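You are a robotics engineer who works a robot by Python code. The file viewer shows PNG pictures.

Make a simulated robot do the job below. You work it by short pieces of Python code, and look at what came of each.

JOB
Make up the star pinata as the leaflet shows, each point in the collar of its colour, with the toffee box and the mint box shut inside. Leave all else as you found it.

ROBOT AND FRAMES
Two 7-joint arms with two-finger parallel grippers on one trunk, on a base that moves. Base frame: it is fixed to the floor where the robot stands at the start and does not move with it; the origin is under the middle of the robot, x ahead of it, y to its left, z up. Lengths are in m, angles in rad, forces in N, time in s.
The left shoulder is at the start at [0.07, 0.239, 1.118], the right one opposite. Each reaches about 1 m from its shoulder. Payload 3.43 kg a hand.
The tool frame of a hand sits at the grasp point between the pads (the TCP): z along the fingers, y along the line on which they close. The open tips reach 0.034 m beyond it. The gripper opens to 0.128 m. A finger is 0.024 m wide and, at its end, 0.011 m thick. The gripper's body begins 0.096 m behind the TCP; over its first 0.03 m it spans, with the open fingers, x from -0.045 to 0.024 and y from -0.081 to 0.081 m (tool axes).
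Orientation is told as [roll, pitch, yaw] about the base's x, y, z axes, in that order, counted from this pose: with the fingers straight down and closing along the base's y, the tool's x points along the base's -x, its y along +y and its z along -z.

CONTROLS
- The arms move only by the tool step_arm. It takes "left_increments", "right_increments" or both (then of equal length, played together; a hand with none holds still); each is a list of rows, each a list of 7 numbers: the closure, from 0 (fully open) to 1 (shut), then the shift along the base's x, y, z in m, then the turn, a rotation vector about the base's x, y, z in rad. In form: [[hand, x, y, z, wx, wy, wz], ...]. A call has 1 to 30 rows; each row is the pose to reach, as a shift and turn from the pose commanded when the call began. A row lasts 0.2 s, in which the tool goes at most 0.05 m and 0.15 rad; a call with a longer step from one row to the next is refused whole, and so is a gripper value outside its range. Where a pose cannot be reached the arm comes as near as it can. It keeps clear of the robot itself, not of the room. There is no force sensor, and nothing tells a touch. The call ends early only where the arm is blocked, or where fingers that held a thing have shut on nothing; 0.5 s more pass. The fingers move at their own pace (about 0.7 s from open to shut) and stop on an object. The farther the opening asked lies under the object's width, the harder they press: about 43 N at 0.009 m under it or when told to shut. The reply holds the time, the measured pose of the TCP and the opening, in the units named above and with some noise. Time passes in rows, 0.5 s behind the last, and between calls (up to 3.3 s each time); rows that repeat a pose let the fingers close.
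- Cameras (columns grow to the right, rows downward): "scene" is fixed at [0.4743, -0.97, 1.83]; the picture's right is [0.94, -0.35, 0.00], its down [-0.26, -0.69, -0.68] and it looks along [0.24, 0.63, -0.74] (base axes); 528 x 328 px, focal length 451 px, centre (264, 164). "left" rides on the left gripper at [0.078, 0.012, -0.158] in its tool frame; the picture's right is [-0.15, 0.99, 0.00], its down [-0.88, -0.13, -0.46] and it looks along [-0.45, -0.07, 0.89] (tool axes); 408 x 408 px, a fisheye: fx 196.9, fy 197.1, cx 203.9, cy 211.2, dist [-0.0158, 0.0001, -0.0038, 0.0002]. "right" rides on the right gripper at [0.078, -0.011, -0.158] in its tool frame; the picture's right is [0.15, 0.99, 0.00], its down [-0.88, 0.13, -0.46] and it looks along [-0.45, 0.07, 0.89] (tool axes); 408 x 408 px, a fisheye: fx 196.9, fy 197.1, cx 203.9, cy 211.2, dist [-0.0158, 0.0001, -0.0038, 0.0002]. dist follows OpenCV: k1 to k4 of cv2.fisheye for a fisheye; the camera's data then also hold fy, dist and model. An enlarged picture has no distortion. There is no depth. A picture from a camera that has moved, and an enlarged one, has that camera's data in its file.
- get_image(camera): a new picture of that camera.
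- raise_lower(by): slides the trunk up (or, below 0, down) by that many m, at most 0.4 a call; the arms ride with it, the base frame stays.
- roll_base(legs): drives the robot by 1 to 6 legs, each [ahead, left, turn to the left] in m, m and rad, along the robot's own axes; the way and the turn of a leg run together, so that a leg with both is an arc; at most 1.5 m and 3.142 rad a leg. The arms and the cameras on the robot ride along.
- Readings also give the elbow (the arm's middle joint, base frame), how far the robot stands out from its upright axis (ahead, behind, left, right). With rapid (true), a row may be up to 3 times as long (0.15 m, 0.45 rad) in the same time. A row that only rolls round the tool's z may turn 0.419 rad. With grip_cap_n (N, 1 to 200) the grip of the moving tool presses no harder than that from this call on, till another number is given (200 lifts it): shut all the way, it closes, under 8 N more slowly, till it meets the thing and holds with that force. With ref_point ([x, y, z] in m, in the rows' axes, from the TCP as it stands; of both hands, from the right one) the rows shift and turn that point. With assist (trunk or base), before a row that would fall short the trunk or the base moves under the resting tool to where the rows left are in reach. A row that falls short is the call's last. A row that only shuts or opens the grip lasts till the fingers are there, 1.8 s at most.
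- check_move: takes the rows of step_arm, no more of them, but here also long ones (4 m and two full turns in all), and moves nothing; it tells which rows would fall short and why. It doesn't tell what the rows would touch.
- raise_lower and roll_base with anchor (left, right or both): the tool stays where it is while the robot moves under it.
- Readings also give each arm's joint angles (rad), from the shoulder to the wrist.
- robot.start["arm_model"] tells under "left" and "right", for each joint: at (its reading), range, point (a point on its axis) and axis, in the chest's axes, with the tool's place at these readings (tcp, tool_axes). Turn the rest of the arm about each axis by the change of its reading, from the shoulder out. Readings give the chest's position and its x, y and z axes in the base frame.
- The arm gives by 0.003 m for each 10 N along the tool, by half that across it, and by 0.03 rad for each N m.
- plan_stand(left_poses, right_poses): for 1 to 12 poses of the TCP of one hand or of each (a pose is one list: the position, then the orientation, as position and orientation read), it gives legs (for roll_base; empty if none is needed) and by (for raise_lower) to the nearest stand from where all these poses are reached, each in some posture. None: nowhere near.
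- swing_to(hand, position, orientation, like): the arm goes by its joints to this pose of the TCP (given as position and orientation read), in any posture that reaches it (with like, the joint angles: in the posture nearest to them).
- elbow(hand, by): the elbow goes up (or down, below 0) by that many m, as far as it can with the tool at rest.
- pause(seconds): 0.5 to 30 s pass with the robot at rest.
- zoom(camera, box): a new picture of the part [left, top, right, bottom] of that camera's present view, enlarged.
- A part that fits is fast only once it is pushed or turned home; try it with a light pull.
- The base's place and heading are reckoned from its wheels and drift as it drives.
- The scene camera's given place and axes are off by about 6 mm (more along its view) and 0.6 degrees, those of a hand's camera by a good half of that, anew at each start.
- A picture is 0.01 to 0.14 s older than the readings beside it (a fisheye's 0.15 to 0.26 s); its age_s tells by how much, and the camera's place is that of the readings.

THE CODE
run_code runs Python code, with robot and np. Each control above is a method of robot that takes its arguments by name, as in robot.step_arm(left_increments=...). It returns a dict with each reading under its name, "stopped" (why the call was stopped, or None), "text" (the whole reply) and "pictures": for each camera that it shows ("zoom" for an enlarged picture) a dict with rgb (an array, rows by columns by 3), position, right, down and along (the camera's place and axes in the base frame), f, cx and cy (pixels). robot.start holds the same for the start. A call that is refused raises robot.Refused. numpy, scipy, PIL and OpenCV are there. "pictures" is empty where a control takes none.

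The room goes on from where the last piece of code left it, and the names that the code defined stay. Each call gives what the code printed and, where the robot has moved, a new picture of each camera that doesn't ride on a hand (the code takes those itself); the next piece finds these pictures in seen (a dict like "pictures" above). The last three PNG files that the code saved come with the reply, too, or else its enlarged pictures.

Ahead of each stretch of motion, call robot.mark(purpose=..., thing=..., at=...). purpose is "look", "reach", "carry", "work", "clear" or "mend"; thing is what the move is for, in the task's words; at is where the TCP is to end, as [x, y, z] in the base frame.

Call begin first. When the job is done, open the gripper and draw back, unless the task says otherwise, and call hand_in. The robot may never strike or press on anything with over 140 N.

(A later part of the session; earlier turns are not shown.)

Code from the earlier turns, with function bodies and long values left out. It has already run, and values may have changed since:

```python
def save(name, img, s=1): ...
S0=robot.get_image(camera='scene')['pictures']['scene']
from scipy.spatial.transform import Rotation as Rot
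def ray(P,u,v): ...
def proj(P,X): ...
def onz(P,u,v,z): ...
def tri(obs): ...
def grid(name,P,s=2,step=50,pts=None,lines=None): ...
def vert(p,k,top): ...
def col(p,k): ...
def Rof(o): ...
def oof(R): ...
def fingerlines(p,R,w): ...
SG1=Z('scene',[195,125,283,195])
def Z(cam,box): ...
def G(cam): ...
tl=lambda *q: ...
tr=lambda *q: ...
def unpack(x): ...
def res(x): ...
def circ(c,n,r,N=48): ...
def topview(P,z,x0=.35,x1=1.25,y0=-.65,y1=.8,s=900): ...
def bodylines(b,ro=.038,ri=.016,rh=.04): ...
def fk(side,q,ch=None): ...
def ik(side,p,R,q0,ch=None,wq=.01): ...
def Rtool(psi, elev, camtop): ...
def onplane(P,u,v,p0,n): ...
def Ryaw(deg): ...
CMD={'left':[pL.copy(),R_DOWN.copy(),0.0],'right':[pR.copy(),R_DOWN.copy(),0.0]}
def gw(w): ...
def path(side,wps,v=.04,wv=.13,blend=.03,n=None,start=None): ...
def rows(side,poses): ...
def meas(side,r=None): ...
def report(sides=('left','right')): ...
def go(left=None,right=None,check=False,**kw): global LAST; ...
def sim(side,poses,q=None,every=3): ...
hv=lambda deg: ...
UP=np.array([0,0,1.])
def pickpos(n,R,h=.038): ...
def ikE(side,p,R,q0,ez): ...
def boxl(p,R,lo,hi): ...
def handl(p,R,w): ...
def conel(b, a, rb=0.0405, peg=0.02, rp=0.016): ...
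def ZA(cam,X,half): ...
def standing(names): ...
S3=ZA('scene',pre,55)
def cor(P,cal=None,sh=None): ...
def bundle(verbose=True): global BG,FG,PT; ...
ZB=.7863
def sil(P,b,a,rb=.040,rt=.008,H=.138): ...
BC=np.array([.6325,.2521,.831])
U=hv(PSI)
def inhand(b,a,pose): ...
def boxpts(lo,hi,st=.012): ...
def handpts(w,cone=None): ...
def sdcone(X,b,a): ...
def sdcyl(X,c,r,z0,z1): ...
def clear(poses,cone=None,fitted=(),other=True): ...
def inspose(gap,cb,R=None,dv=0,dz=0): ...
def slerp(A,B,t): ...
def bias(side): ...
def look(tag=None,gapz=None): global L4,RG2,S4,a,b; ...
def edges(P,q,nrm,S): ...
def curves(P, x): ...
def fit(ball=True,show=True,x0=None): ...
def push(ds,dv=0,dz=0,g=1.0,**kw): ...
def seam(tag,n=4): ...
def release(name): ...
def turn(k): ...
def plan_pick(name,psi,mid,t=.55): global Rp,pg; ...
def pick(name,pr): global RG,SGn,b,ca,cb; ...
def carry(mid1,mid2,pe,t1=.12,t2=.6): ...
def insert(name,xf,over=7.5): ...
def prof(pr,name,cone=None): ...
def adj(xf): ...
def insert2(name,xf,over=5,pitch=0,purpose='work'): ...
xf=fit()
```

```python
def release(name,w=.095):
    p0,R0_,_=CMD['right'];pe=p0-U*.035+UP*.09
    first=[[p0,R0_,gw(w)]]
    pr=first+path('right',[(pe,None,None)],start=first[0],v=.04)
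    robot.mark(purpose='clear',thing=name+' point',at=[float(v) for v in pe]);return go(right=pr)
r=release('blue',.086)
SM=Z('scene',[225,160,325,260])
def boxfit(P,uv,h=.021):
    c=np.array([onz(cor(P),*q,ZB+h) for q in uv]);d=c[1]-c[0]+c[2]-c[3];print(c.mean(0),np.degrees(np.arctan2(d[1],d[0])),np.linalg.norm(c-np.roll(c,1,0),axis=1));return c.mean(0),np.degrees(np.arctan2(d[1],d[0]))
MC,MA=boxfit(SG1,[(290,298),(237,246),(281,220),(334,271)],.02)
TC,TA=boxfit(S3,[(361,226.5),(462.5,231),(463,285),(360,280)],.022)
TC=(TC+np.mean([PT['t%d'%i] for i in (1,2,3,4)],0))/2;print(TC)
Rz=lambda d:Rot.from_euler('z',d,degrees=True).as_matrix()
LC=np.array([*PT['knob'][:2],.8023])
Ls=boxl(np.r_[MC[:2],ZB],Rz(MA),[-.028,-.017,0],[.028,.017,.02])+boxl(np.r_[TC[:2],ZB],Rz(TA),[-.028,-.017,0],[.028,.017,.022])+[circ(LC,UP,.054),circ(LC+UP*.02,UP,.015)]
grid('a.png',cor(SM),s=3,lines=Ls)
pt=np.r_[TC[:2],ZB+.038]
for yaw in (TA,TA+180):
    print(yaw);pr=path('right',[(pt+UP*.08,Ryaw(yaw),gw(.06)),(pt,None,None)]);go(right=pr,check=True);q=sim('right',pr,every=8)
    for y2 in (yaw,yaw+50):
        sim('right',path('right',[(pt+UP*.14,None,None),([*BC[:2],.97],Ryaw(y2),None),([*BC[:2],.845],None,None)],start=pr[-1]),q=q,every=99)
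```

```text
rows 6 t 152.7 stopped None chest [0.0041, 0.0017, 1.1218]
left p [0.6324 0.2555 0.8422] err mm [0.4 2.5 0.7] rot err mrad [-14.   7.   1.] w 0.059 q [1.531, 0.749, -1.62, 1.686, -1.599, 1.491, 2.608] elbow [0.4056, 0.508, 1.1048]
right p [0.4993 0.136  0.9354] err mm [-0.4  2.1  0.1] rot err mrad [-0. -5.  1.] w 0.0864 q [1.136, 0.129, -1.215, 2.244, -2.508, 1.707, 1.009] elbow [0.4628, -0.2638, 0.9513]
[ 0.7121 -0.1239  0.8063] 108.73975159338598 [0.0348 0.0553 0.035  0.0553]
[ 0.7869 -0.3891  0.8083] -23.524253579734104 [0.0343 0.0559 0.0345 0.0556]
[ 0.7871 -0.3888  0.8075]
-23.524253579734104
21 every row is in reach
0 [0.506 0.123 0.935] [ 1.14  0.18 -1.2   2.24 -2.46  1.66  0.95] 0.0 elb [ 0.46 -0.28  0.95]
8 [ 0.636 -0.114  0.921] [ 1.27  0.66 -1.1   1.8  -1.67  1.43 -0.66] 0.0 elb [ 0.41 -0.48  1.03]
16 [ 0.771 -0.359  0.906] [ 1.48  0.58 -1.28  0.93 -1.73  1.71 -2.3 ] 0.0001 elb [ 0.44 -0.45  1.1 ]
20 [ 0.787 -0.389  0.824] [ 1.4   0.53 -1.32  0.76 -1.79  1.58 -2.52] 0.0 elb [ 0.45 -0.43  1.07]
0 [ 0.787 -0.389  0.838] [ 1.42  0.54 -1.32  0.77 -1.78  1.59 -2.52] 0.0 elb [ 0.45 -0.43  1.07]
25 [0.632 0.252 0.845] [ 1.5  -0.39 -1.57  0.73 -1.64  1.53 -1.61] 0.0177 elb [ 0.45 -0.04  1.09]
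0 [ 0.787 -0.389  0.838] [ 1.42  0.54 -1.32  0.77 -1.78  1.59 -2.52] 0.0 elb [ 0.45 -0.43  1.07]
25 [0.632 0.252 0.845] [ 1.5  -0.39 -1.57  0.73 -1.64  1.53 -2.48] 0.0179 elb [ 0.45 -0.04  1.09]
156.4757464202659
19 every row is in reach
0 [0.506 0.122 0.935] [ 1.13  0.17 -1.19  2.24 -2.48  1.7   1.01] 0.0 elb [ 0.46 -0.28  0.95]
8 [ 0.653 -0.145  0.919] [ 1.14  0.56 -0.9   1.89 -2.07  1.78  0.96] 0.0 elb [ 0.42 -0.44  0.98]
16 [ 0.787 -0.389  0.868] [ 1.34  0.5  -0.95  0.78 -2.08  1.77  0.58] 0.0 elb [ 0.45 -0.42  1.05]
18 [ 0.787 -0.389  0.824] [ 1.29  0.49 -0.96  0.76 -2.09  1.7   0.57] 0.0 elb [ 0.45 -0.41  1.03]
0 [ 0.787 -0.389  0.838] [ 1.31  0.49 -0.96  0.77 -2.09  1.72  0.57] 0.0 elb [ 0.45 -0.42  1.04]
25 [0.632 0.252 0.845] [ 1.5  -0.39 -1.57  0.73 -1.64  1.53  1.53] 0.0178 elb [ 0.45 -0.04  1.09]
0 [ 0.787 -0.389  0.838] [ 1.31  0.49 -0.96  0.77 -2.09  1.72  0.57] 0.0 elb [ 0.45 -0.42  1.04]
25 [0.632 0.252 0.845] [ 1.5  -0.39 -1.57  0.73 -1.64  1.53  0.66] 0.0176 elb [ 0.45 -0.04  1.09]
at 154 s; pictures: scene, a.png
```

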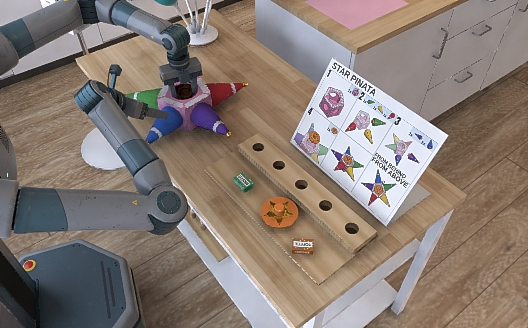

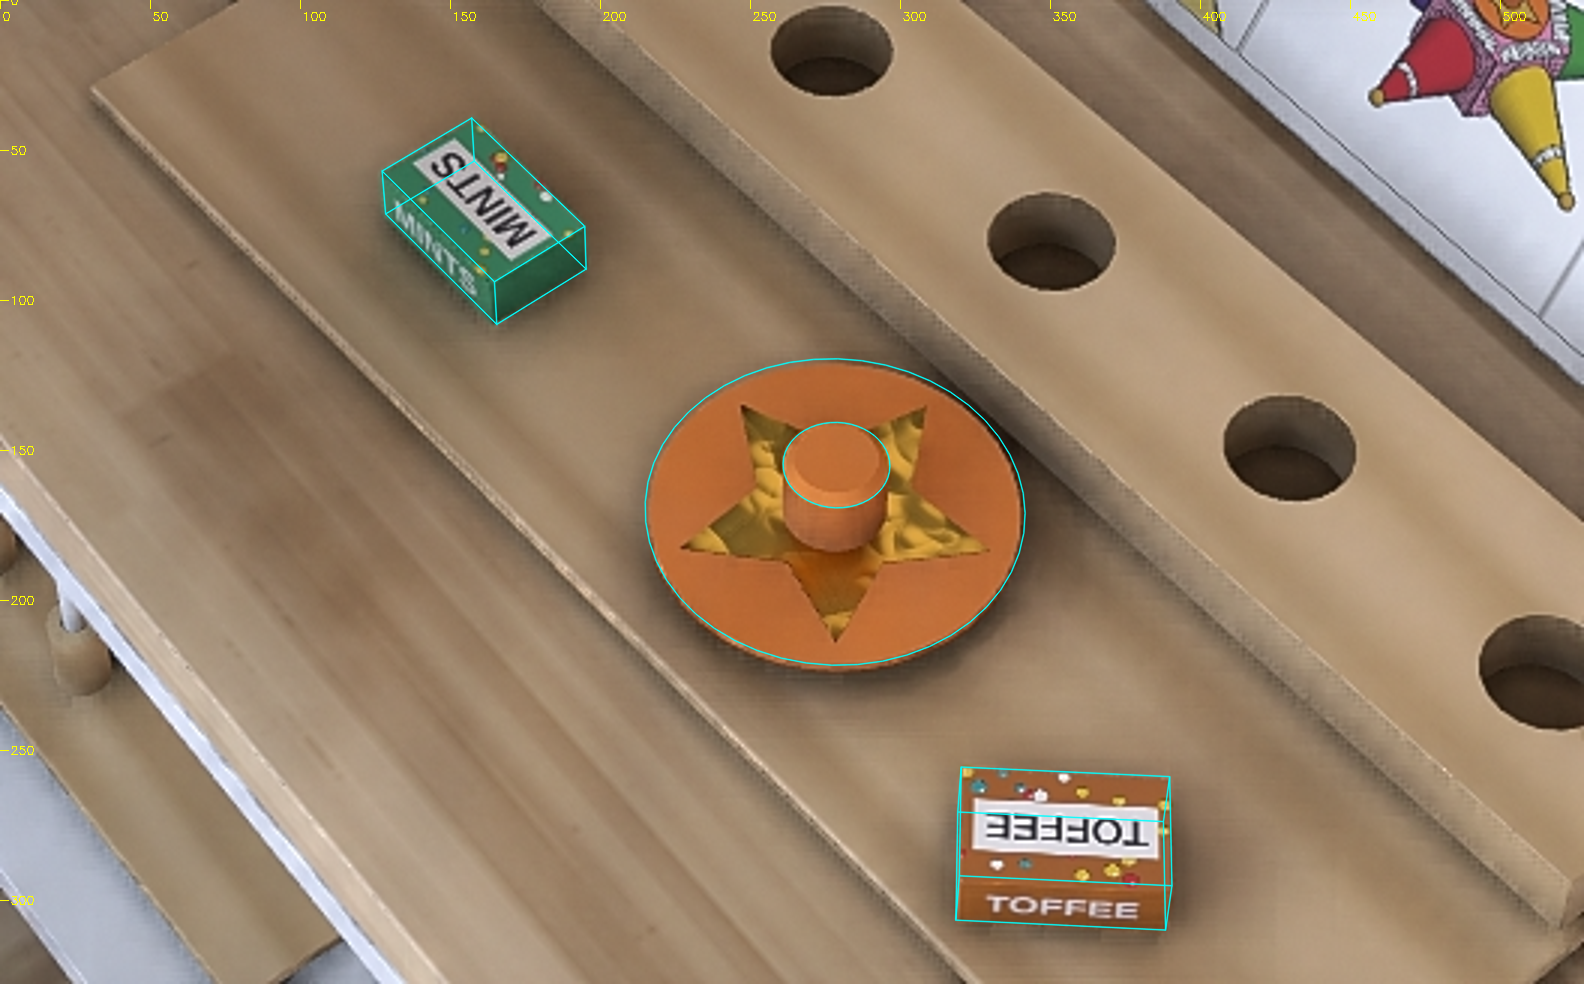

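```python
for el in (82,78):
    Rt=Rtool(TA,el,True);tb=np.array([0,0,.028]);pt=np.r_[TC[:2],ZB+.011]-Rt@tb
    pr=path('right',[(pt+UP*.08,Rt,gw(.06)),(pt,None,None)]);q=sim('right',pr,every=99)
    for psi in (40,65):
        R2=Rtool(psi,el,True);p2=np.r_[BC[:2],.817]-R2@tb
        print(el,psi);sim('right',path('right',[(pt+UP*.14,None,None),(p2+UP*.11,R2,None),(p2,None,None)],start=pr[-1])[:],q=q,every=21)
pm=np.r_[MC[:2],ZB+.038]
pl=path('left',[([*BC[:2],.96],None,gw(.04)),(pm+UP*.08,Ryaw(MA+180),gw(.06)),(pm,None,None)]);sim('left',pl,every=5)
```

```text
0 [0.506 0.122 0.935] [ 1.13  0.17 -1.19  2.24 -2.48  1.7   1.01] 0.0 elb [ 0.46 -0.28  0.95]
18 [ 0.784 -0.387  0.825] [ 1.21  0.58 -0.93  1.03 -2.15  1.66  0.7 ] 0.0 elb [ 0.43 -0.45  1.01]
82 40
0 [ 0.784 -0.387  0.839] [ 1.23  0.58 -0.93  1.03 -2.15  1.68  0.71] 0.0 elb [ 0.43 -0.45  1.02]
21 [0.63  0.249 0.926] [ 1.41 -0.34 -1.14  0.97 -2.06  1.75  0.5 ] 0.0 elb [ 0.46 -0.07  1.07]
24 [0.63  0.25  0.845] [ 1.3  -0.33 -1.21  0.96 -2.12  1.65  0.49] 0.0 elb [ 0.45 -0.07  1.03]
82 65
0 [ 0.784 -0.387  0.839] [ 1.23  0.58 -0.93  1.03 -2.15  1.68  0.71] 0.0 elb [ 0.43 -0.45  1.02]
21 [0.631 0.248 0.926] [ 1.42 -0.32 -1.15  0.94 -1.98  1.72  0.04] 0.0 elb [ 0.46 -0.07  1.08]
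24 [0.631 0.249 0.845] [ 1.31 -0.31 -1.22  0.94 -2.04  1.62  0.03] 0.0 elb [ 0.46 -0.08  1.03]
0 [0.506 0.122 0.935] [ 1.13  0.17 -1.2   2.24 -2.48  1.7   1.01] 0.0 elb [ 0.46 -0.28  0.95]
18 [ 0.782 -0.386  0.825] [ 1.18  0.61 -0.93  1.13 -2.19  1.63  0.76] 0.0 elb [ 0.42 -0.46  1.  ]
78 40
0 [ 0.782 -0.386  0.838] [ 1.19  0.61 -0.92  1.14 -2.19  1.65  0.76] 0.0 elb [ 0.42 -0.46  1.01]
21 [0.628 0.248 0.926] [ 1.38 -0.3  -1.14  1.08 -2.09  1.72  0.55] 0.0 elb [ 0.47 -0.08  1.06]
24 [0.628 0.248 0.844] [ 1.27 -0.28 -1.22  1.08 -2.15  1.62  0.54] 0.0 elb [ 0.46 -0.09  1.01]
78 65
0 [ 0.782 -0.386  0.838] [ 1.19  0.61 -0.92  1.14 -2.19  1.65  0.76] 0.0 elb [ 0.42 -0.46  1.01]
21 [0.63  0.247 0.926] [ 1.39 -0.27 -1.14  1.05 -1.99  1.68  0.09] 0.0 elb [ 0.47 -0.09  1.06]
24 [0.63  0.247 0.844] [ 1.28 -0.26 -1.21  1.05 -2.05  1.58  0.07] 0.0 elb [ 0.46 -0.1   1.02]
0 [0.632 0.253 0.855] [ 1.55  0.74 -1.62  1.68 -1.6   1.51  2.61] 0.0 elb [0.41 0.51 1.11]
5 [0.648 0.177 0.949] [ 1.68  0.57 -1.57  1.59 -1.48  1.63  2.74] 0.0 elb [0.45 0.45 1.16]
10 [ 0.688 -0.01   0.921] [ 1.64  0.14 -1.59  1.21 -1.51  1.59  2.9 ] 0.0 elb [0.5  0.27 1.15]
15 [ 0.712 -0.124  0.838] [ 1.52 -0.21 -1.64  0.71 -1.56  1.5   2.82] 0.0 elb [0.48 0.12 1.1 ]
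16 [ 0.712 -0.124  0.824] [ 1.5  -0.21 -1.64  0.7  -1.57  1.48  2.81] 0.0 elb [0.48 0.12 1.09]
at 154 s; pictures: none, as the robot has not moved
```

```python
EL=82;Rt=Rtool(TA,EL,True);tb=np.array([0,0,.029]);pt=np.r_[TC[:2],ZB+.011]-Rt@tb
pr=path('right',[(pt-Rt[:,2]*.085,Rt,gw(.06)),(pt,None,None)]);pr+=[pr[-1],[pr[-1][0],pr[-1][1],1.0]]
clear(pr[:-1],fitted=[222,294])
c=go(right=pr,check=True);assert 'every row' in c['text']
robot.mark(purpose='reach',thing='toffee box',at=[float(v) for v in pt])
r=go(right=pr,grip_cap_n=15)
tl_=boxl(np.r_[TC[:2],ZB],Rz(TA),[-.028,-.017,0],[.028,.017,.022])
P=ZA('right',TC,50);S=ZA('scene',TC,44);grid('a.png',cor(P),lines=tl_);grid('b.png',cor(S),lines=tl_)
p,R=meas('right');tbot=R.T@(np.r_[TC[:2],ZB]-p);print(tbot)
```

```text
{'table': (0.009, 18), 'lid': (0.023, 17), 'body': (0.08, 0), 'boxes': (-0.005, 18), 'lhand': (0.033, 0), 'leaflet': (0.194, 18), 'fit222': (0.047, 1), 'fit294': (0.108, 0)}
21 every row is in reach
rows 21 t 163.6 stopped None chest [0.0046, 0.0005, 1.1215]
left p [0.6325 0.2553 0.8422] err mm [0.5 2.3 0.7] rot err mrad [-5.  7.  0.] w 0.059 q [1.532, 0.749, -1.623, 1.689, -1.604, 1.494, 2.613] elbow [0.4085, 0.5064, 1.1061]
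right p [ 0.7824 -0.389   0.8244] err mm [-1.  -1.9 -1.6] rot err mrad [1. 4. 1.] w 0.0354 q [1.237, 0.6, -1.005, 1.058, -2.093, 1.641, 0.74] elbow [0.4259, -0.4594, 1.0164]
[-0.001  -0.0021  0.0383]
at 164 s; pictures: scene, a.png, b.png
```

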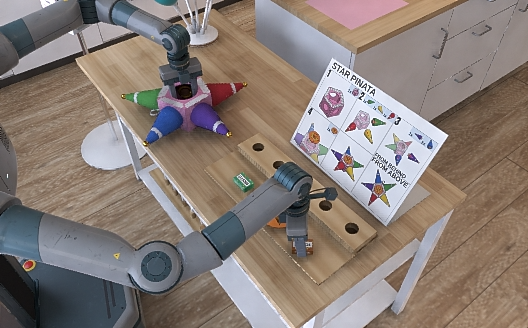

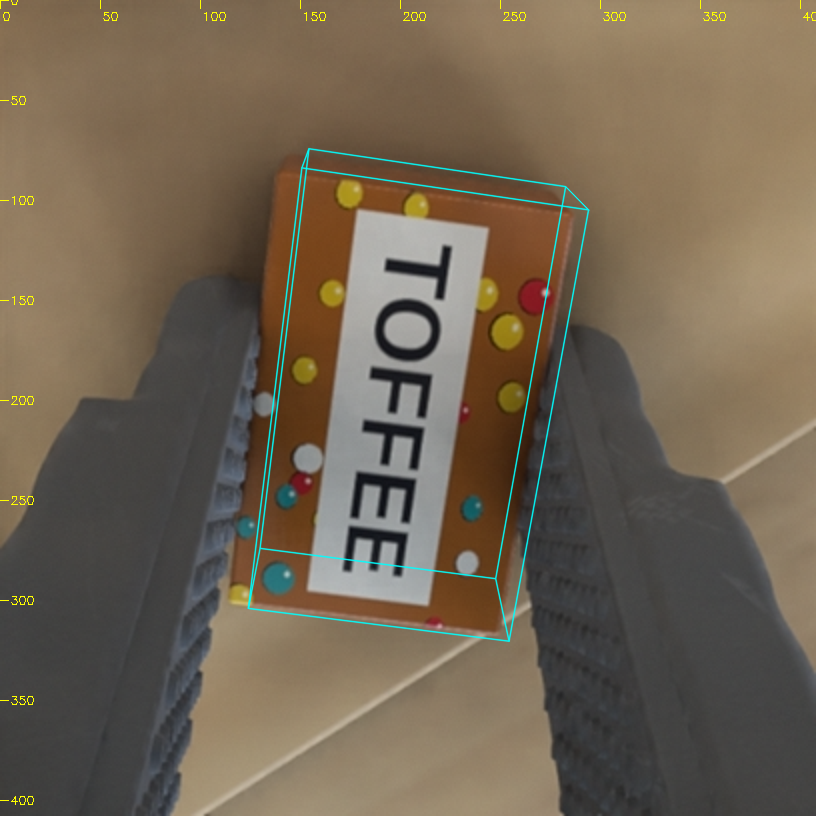

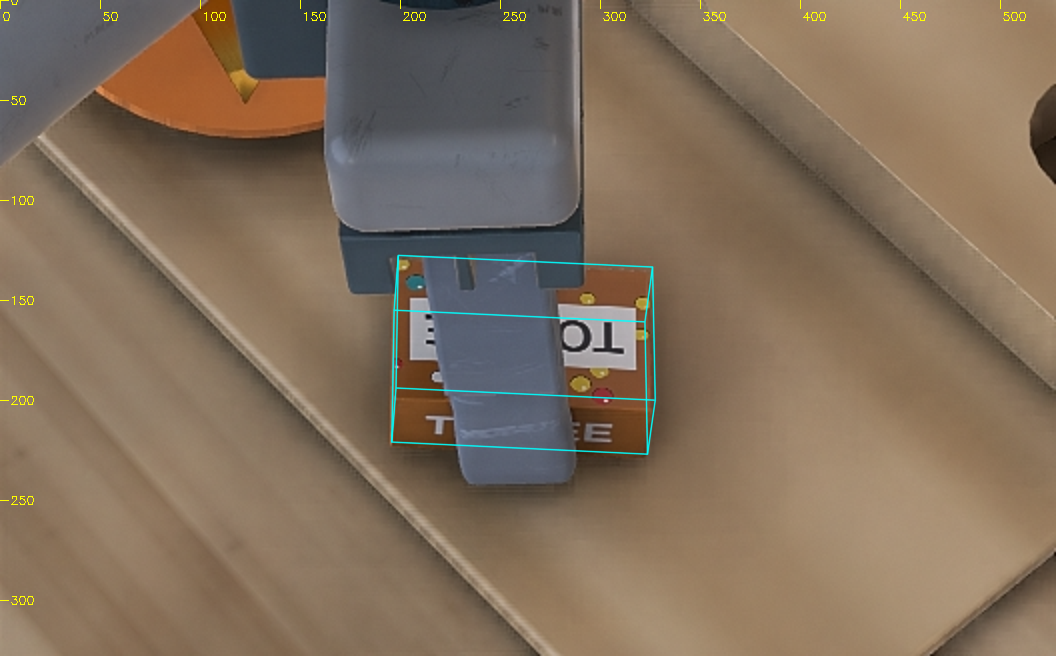

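```python
p0,R0_,_=CMD['left'];first=[[p0,R0_,gw(.042)]]
pl=first+path('left',[([*p0[:2],.945],None,None)],start=first[0])
robot.mark(purpose='clear',thing='pinata body',at=[float(p0[0]),float(p0[1]),.945])
r=go(left=pl);assert not r['stopped']
Bn=np.r_[BC[:2],np.radians(222-216),BG]
LB2=ZA('left',[*BC[:2],.86],90);SB2=ZA('scene',[*BC[:2],.86],44)
hl=[circ([*BC[:2],.8804],UP,.045),np.array([vert(Bn,k,1) for k in range(6)])]
grid('a.png',cor(LB2),lines=hl);grid('b.png',cor(SB2),lines=hl)
pm=np.r_[MC[:2],ZB+.039]
pl=path('left',[([.65,.17,.955],None,None),(pm+UP*.085,Ryaw(MA+180),gw(.06)),(pm,None,None)]);pl+=[pl[-1],[pl[-1][0],pl[-1][1],1.0]]
clear(pl[:-1],fitted=[222,294],other=False)
c=go(left=pl,check=True)
if 'every row' in c['text']:
    robot.mark(purpose='reach',thing='mint box',at=[float(v) for v in pm])
    r=go(left=pl,grip_cap_n=15)
    ml_=boxl(np.r_[MC[:2],ZB],Rz(MA),[-.028,-.017,0],[.028,.017,.02])
    P=ZA('left',MC,50);grid('c.png',cor(P),lines=ml_)
```

```text
rows 6 t 165.7 stopped None chest [0.0049, 0.0004, 1.1214]
left p [0.6321 0.2535 0.9436] err mm [ 0.1  0.5 -1.4] rot err mrad [4. 4. 3.] w 0.0416 q [1.667, 0.745, -1.553, 1.686, -1.492, 1.648, 2.615] elbow [0.4059, 0.5057, 1.1546]
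right p [ 0.7828 -0.389   0.8244] err mm [-0.6 -1.9 -1.6] rot err mrad [1. 4. 1.] w 0.0354 q [1.237, 0.6, -1.005, 1.056, -2.093, 1.641, 0.74] elbow [0.428, -0.4573, 1.017]
{'table': (0.01, 14), 'lid': (0.087, 11), 'body': (0.032, 0), 'boxes': (-0.004, 14), 'leaflet': (0.176, 13), 'fit222': (0.051, 1), 'fit294': (0.045, 2)}
16 every row is in reach
rows 16 t 171.6 stopped None chest [0.0056, -0.002, 1.1218]
left p [ 0.7141 -0.1241  0.8244] err mm [ 2.  -0.2 -0.9] rot err mrad [-3.  3.  1.] w 0.0355 q [1.506, -0.182, -1.635, 0.756, -1.576, 1.485, 2.838] elbow [0.4838, 0.1304, 1.0943]
right p [ 0.7836 -0.3897  0.8243] err mm [ 0.2 -2.6 -1.7] rot err mrad [1. 4. 1.] w 0.0354 q [1.237, 0.6, -1.007, 1.059, -2.093, 1.642, 0.742] elbow [0.4255, -0.46, 1.0175]
at 172 s; pictures: scene, a.png, b.png, c.png
```

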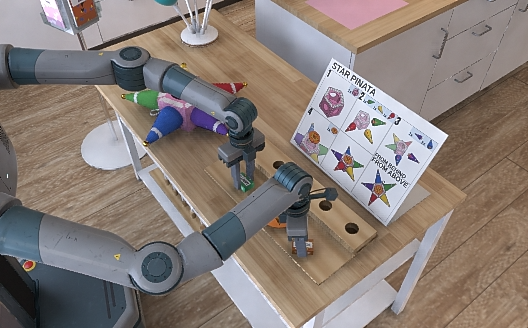

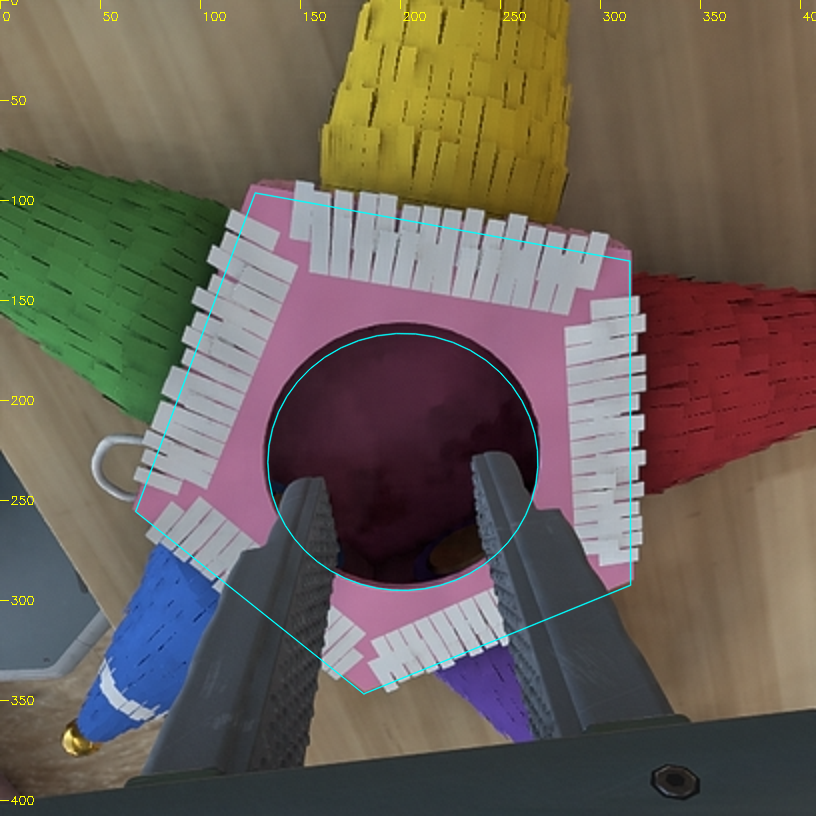

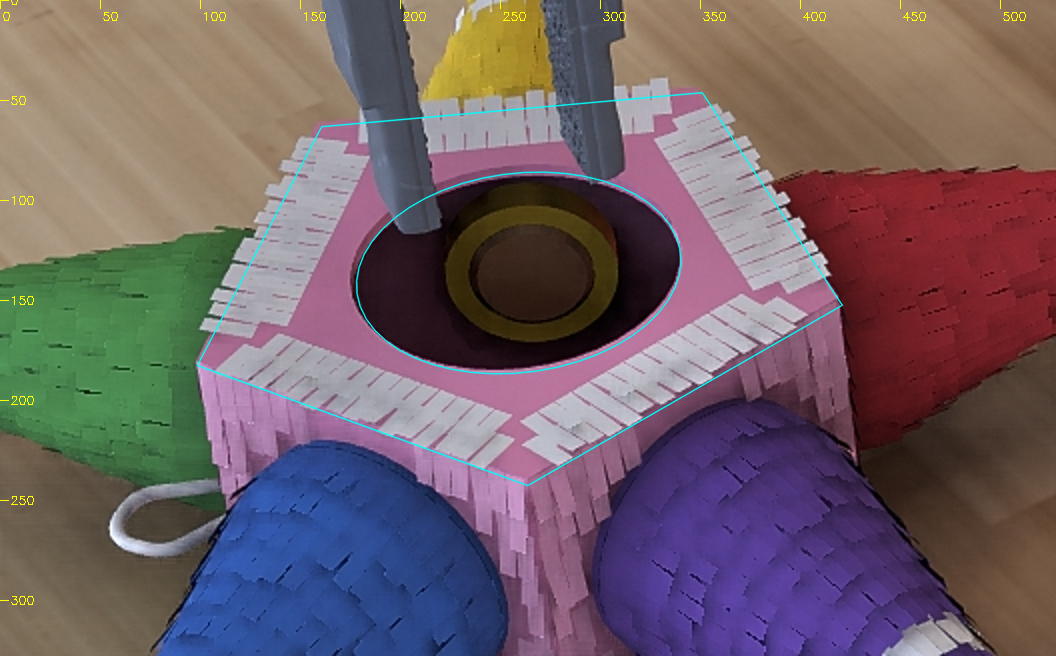

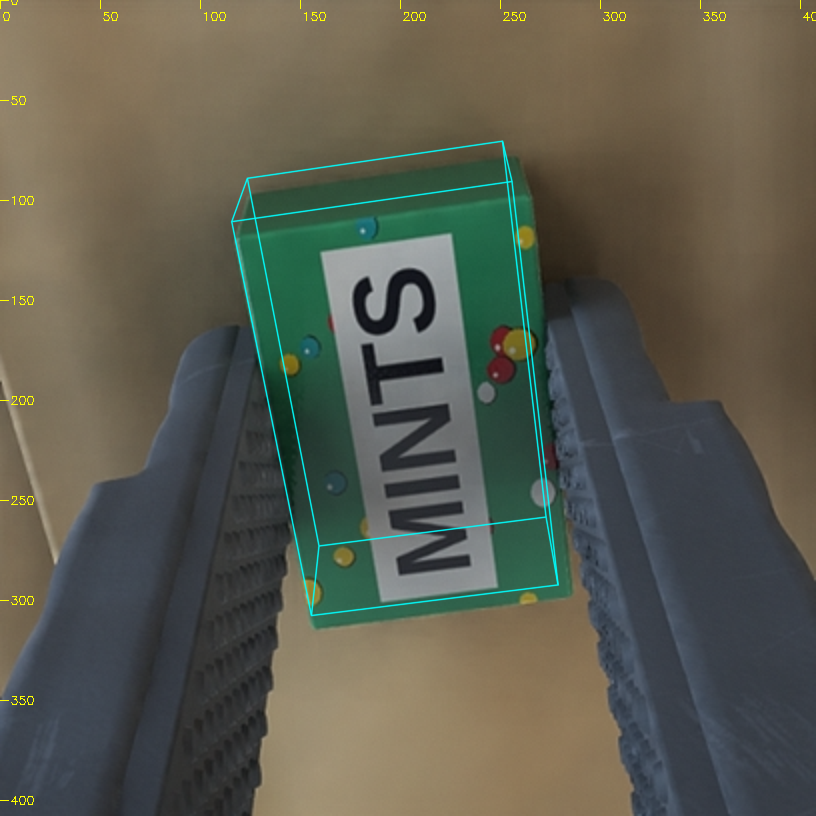

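```python
BC=np.array([.632,.2546,.831])
p0=CMD['left'][0];pe=np.r_[BC[:2],.8245]
pl=path('left',[(p0+UP*.07,None,None),([.665,.10,.965],None,None),([*BC[:2],.965],Ryaw(245),None),([*BC[:2],.86],None,None)],v=.04,blend=.025)
pl+=[[np.r_[BC[:2],z],Ryaw(245),1.0] for z in (.846,.834,.827,.8245)]
print(np.array([np.r_[p[:2]-BC[:2],p[2]] for p,_,_ in pl[-12:]]))
c=go(left=pl,check=True);assert 'every row' in c['text']
```

```text
[[ 0.0175 -0.0822  0.965 ]
 [ 0.0122 -0.0574  0.965 ]
 [ 0.0069 -0.0325  0.965 ]
 [ 0.0018 -0.0084  0.9638]
 [ 0.     -0.0001  0.9389]
 [ 0.      0.      0.9014]
 [ 0.      0.      0.8732]
 [ 0.      0.      0.86  ]
 [ 0.      0.      0.846 ]
 [ 0.      0.      0.834 ]
 [ 0.      0.      0.827 ]
 [ 0.      0.      0.8245]]
23 every row is in reach
at 172 s; pictures: scene
```

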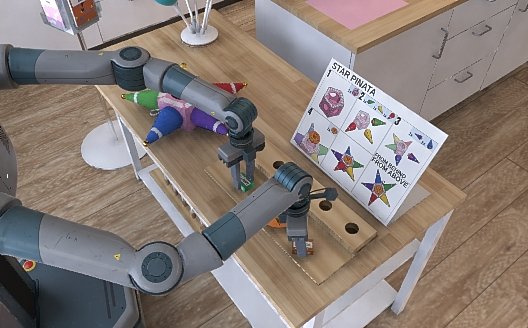

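```python
pl=path('left',[(p0+UP*.07,None,None),([.665,.10,.965],None,None),([*BC[:2],.962],Ryaw(245),None),([*BC[:2],.935],None,None)],v=.04,blend=.02)
pl+=[[np.r_[BC[:2],z],Ryaw(245),1.0] for z in (.918,.895,.87,.85,.836,.828,.8245)]
robot.mark(purpose='carry',thing='mint box',at=[float(v) for v in pe])
r=go(left=pl)
def bright(P,g=.55): Q=dict(P);Q['rgb']=(255*(P['rgb']/255.)**g).astype(np.uint8);return Q
P=ZA('left',[*BC[:2],.80],55);S=ZA('scene',[*BC[:2],.86],44)
Bn=np.r_[BC[:2],np.radians(6),BG];hl=[circ([*BC[:2],.8804],UP,.045),np.array([vert(Bn,k,1) for k in range(6)])]
grid('a.png',cor(bright(P)));grid('b.png',cor(S),lines=hl)
```

```text
rows 24 t 177.6 stopped None chest [0.0057, 0.0002, 1.1206]
left p [0.6339 0.2553 0.8223] err mm [ 1.9  0.7 -2.2] rot err mrad [-1.  4.  0.] w 0.0355 q [1.485, 0.749, -1.602, 1.684, -1.642, 1.489, 2.077] elbow [0.4016, 0.5093, 1.0912]
right p [ 0.7837 -0.3874  0.8243] err mm [ 0.3 -0.3 -1.7] rot err mrad [1. 4. 1.] w 0.0354 q [1.237, 0.6, -1.005, 1.056, -2.093, 1.641, 0.74] elbow [0.4244, -0.4574, 1.0159]
at 178 s; pictures: scene, a.png, b.png
```

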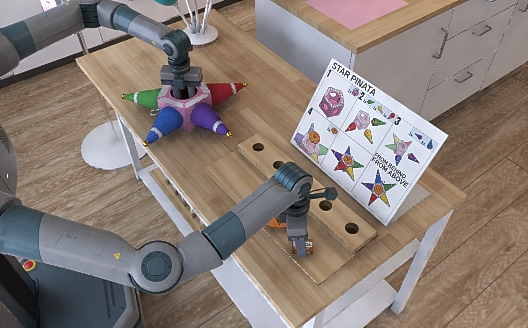

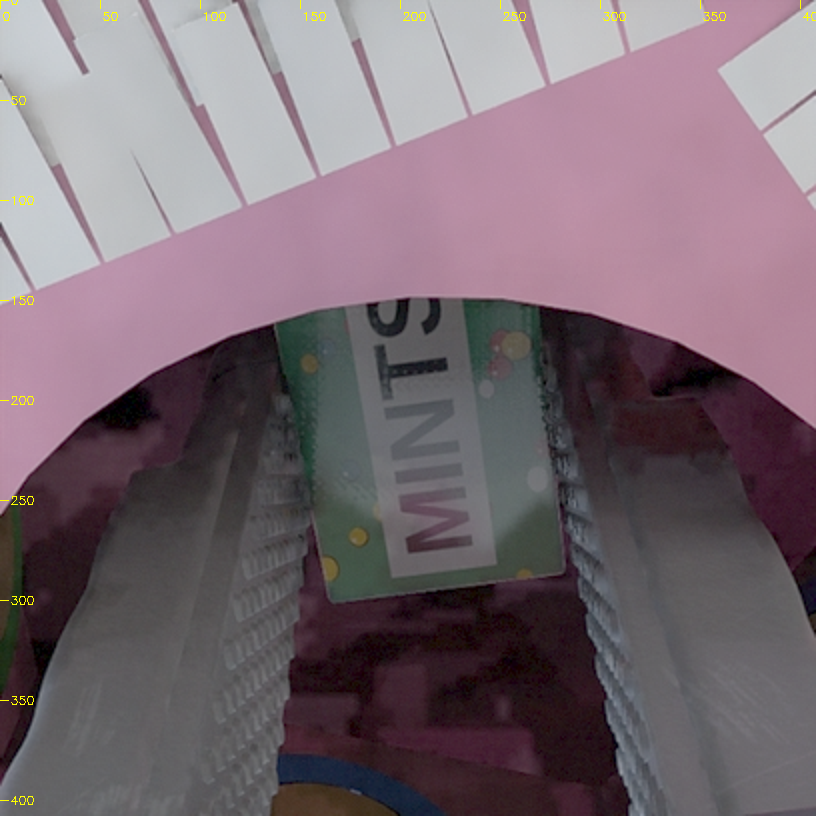

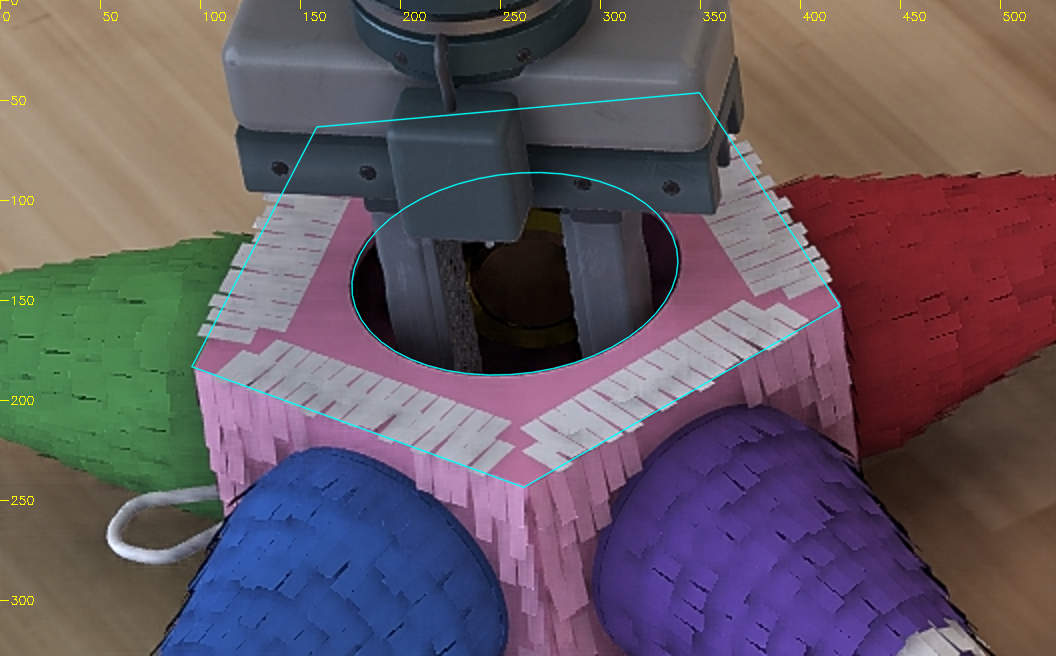

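```python
print('floor stand',onz(cor(S0),116,141,0.02))
p0,R0_,_=CMD['left'];first=[[p0,R0_,gw(.045)]];park=np.array([.48,.41,1.0])
pl=first+[[p0+UP*.008,R0_,gw(.045)]];pl+=path('left',[([*p0[:2],.97],None,None),(park,Ryaw(225),gw(.128))],start=pl[-1],blend=.025)
sim('left',pl,every=2);print([round((1-g)*.128,3) for _,_,g in pl]);c=go(left=pl,check=True)
P=G('left');grid('a.png',P,s=3)
```

```text
floor stand [0.3101 1.0612 0.02  ]
0 [0.632 0.255 0.824] [ 1.48  0.74 -1.6   1.68 -1.64  1.49  2.08] 0.0 elb [0.41 0.51 1.09]
2 [0.632 0.255 0.846] [ 1.51  0.74 -1.59  1.69 -1.62  1.52  2.08] 0.0 elb [0.41 0.51 1.1 ]
4 [0.632 0.255 0.914] [ 1.61  0.75 -1.55  1.69 -1.54  1.61  2.08] 0.0 elb [0.41 0.51 1.13]
6 [0.617 0.27  0.973] [ 1.69  0.79 -1.51  1.72 -1.46  1.7   2.04] 0.0 elb [0.4  0.52 1.16]
8 [0.563 0.325 0.984] [ 1.71  0.96 -1.49  1.88 -1.43  1.73  1.91] 0.0 elb [0.34 0.57 1.16]
10 [0.51  0.38  0.994] [ 1.74  1.14 -1.47  2.01 -1.4   1.77  1.75] 0.0 elb [0.28 0.62 1.16]
12 [0.48 0.41 1.  ] [ 1.75  1.23 -1.45  2.06 -1.38  1.79  1.64] 0.0 elb [0.24 0.63 1.16]
[0.045, 0.045, 0.045, 0.045, 0.045, 0.045, 0.053, 0.068, 0.083, 0.097, 0.112, 0.123, 0.128]
13 every row is in reach
at 178 s; pictures: scene, a.png
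```

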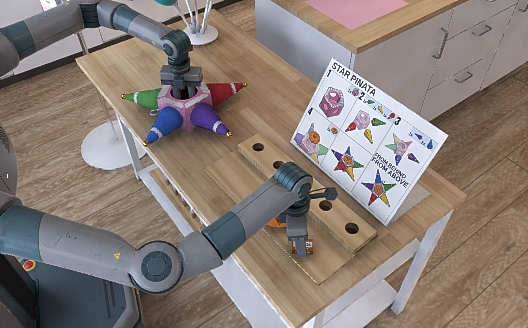

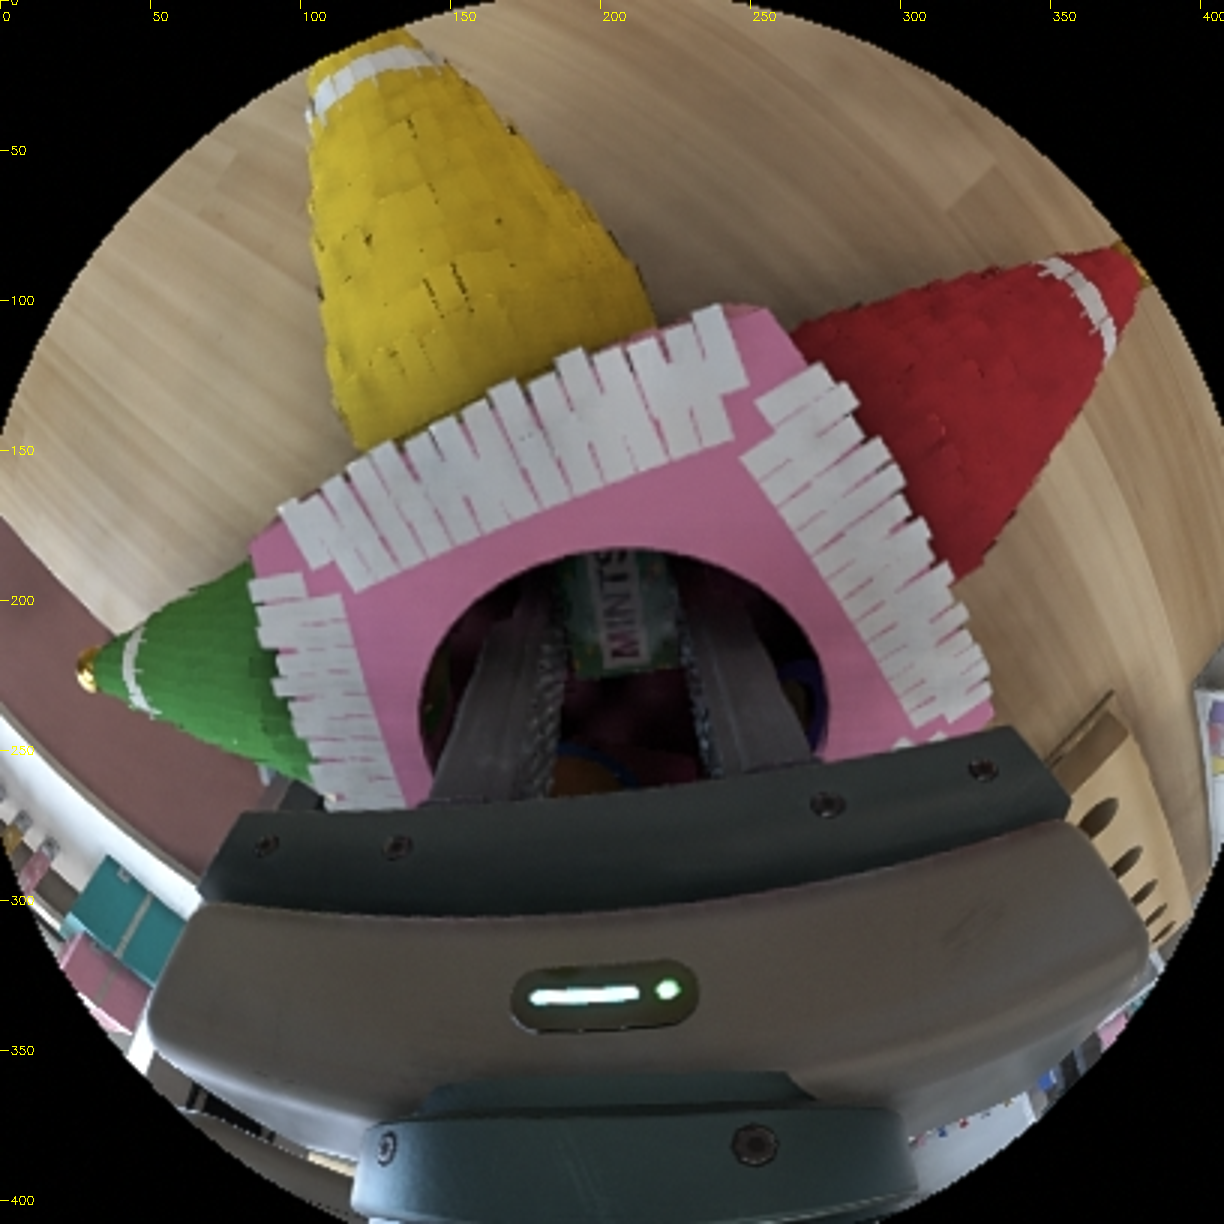

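```python
park=np.array([.42,.39,1.0])
pl=first+[[p0+UP*.006,R0_,gw(.045)]];pl+=path('left',[([*p0[:2],.97],None,None),(park,Ryaw(232),gw(.128))],start=pl[-1],blend=.025)
c=go(left=pl,check=True);assert 'every row' in c['text']
robot.mark(purpose='clear',thing='mint box',at=[float(v) for v in park])
r=go(left=pl)
R2=Rtool(65,EL,True);tbot[1]=0
pe=np.r_[BC[:2],.7855+.0205]+hv(65)*.003-R2@tbot
p0=CMD['right'][0]
pr=path('right',[(p0+UP*.07,None,None),([.72,-.15,.96],slerp(Rt,R2,.35),None),(pe+UP*.115,R2,None),(pe+UP*.095,None,None)],blend=.025)
print(pe);c=go(right=pr,check=True)
if 'every row' in c['text']:
    robot.mark(purpose='carry',thing='toffee box',at=[float(v) for v in pe])
    r=go(right=pr)
    P=ZA('right',[*BC[:2],.86],70);S=ZA('scene',[*BC[:2],.88],44)
    grid('a.png',cor(bright(P,.7)),lines=hl+boxl(np.r_[BC[:2],.7855],Rz(65),[-.028,-.0175,0],[.028,.0175,.02]));grid('b.png',cor(S),lines=hl+fingerlines(*meas('right'),.0354))
```

```text
14 every row is in reach
rows 14 t 181.1 stopped None chest [0.0047, 0.0005, 1.122]
left p [0.421  0.3925 0.9974] err mm [ 1.   2.5 -2.6] rot err mrad [ 3. -1. -1.] w 0.1282 q [1.74, 1.307, -1.396, 2.262, -1.323, 1.801, 1.894] elbow [0.2111, 0.6453, 1.1519]
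right p [ 0.7836 -0.387   0.8244] err mm [ 0.2  0.1 -1.6] rot err mrad [1. 6. 1.] w 0.0354 q [1.237, 0.597, -1.007, 1.049, -2.093, 1.637, 0.737] elbow [0.4259, -0.4565, 1.0195]
[0.6314 0.2534 0.8441]
21 every row is in reach
rows 21 t 186.7 stopped None chest [0.0053, 0.0035, 1.1218]
left p [0.4205 0.3913 0.9996] err mm [ 0.5  1.3 -0.4] rot err mrad [3. 1. 1.] w 0.1282 q [1.787, 1.302, -1.449, 2.26, -1.316, 1.791, 1.895] elbow [0.2115, 0.6425, 1.1577]
right p [0.6316 0.2544 0.9387] err mm [ 0.2  1.  -0.4] rot err mrad [ 5.  1. -3.] w 0.0354 q [1.557, -0.304, -1.353, 0.932, -1.726, 1.595, 0.091] elbow [0.4699, -0.0836, 1.1232]
at 187 s; pictures: scene, a.png, b.png
```

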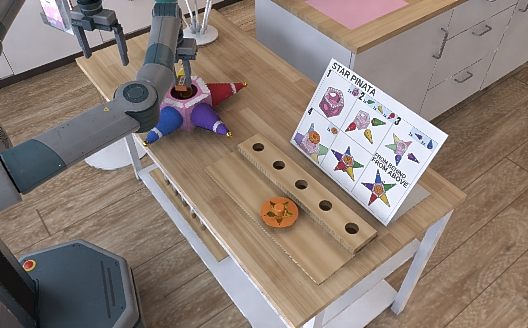

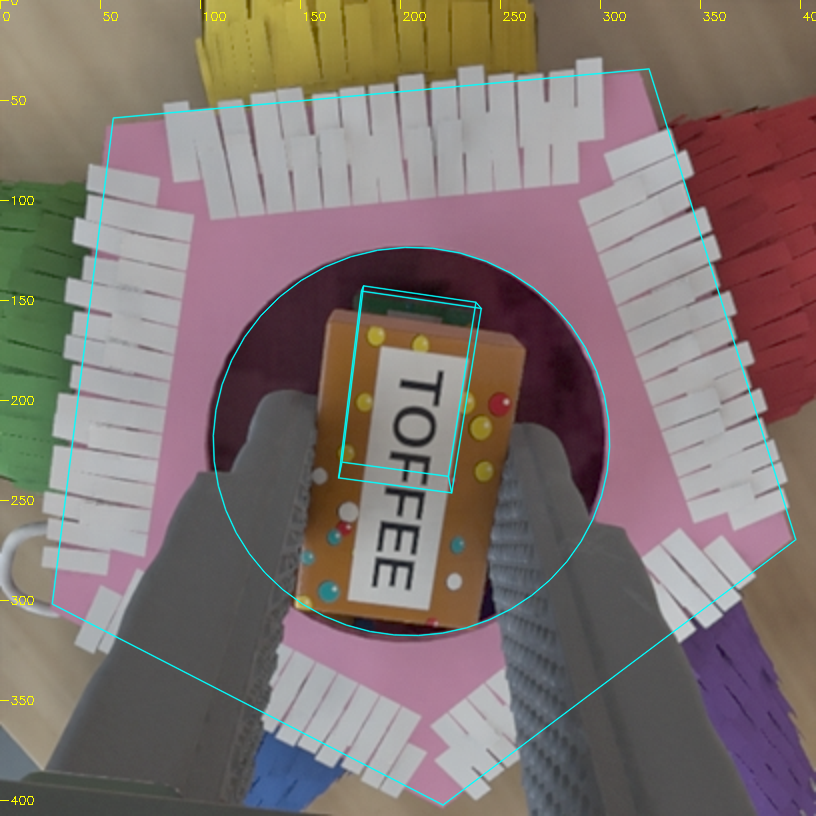

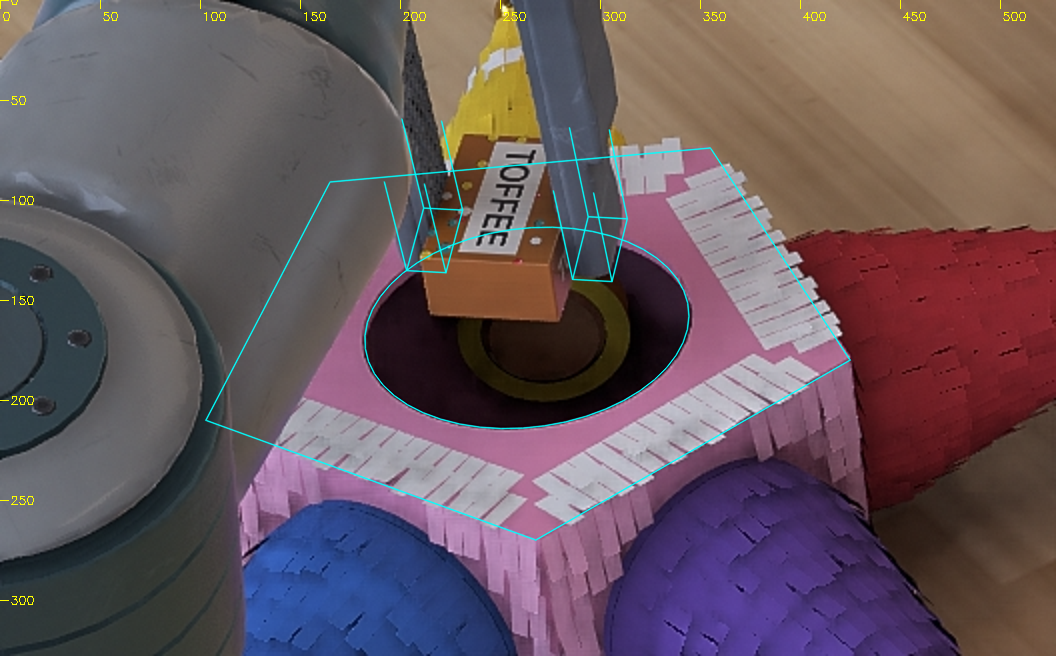

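```python
pr=[[pe+UP*z,R2,1.0] for z in (.085,.062,.038,.018,.006,0)]
r=go(right=pr);assert not r['stopped']
P=ZA('right',[*BC[:2],.83],60);grid('a.png',cor(bright(P,.7)),lines=hl)
e=bias('right');assert np.abs(e).max()<.005
robot.mark(purpose='clear',thing='toffee box',at=[float(v) for v in pe+UP*.1])
pr=[[pe+UP*z,R2,gw(.044)] for z in (0,.006,.025,.055,.085,.10)]
r=go(right=pr)
P=ZA('right',[*BC[:2],.86],70);S=ZA('scene',[*BC[:2],.88],44)
grid('b.png',cor(bright(P,.7)),lines=hl+boxl(np.r_[BC[:2],.8055]+hv(65)*.003,Rz(65),[-.028,-.0175,0],[.028,.0175,.02]));grid('c.png',cor(S),lines=hl)
```

```text
rows 6 t 188.5 stopped None chest [0.0052, 0.0036, 1.1215]
left p [0.4205 0.3914 0.9996] err mm [ 0.5  1.4 -0.4] rot err mrad [3. 1. 1.] w 0.1282 q [1.789, 1.302, -1.447, 2.26, -1.316, 1.792, 1.895] elbow [0.2118, 0.6441, 1.1557]
right p [0.6299 0.2535 0.8435] err mm [-1.5  0.1 -0.6] rot err mrad [-3. -2. -4.] w 0.0354 q [1.419, -0.298, -1.424, 0.941, -1.819, 1.494, 0.089] elbow [0.4669, -0.0821, 1.0659]
rows 6 t 190.5 stopped None chest [0.0053, 0.0036, 1.1215]
left p [0.4206 0.3914 0.9995] err mm [ 0.6  1.4 -0.5] rot err mrad [3. 1. 1.] w 0.1282 q [1.787, 1.302, -1.447, 2.26, -1.316, 1.792, 1.895] elbow [0.2106, 0.6433, 1.155]
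right p [0.6311 0.2518 0.9435] err mm [-0.3 -1.6 -0.6] rot err mrad [-4.  1. -4.] w 0.0441 q [1.564, -0.302, -1.346, 0.937, -1.73, 1.607, 0.093] elbow [0.4715, -0.0832, 1.1275]
at 191 s; pictures: scene, a.png, b.png, c.png
```

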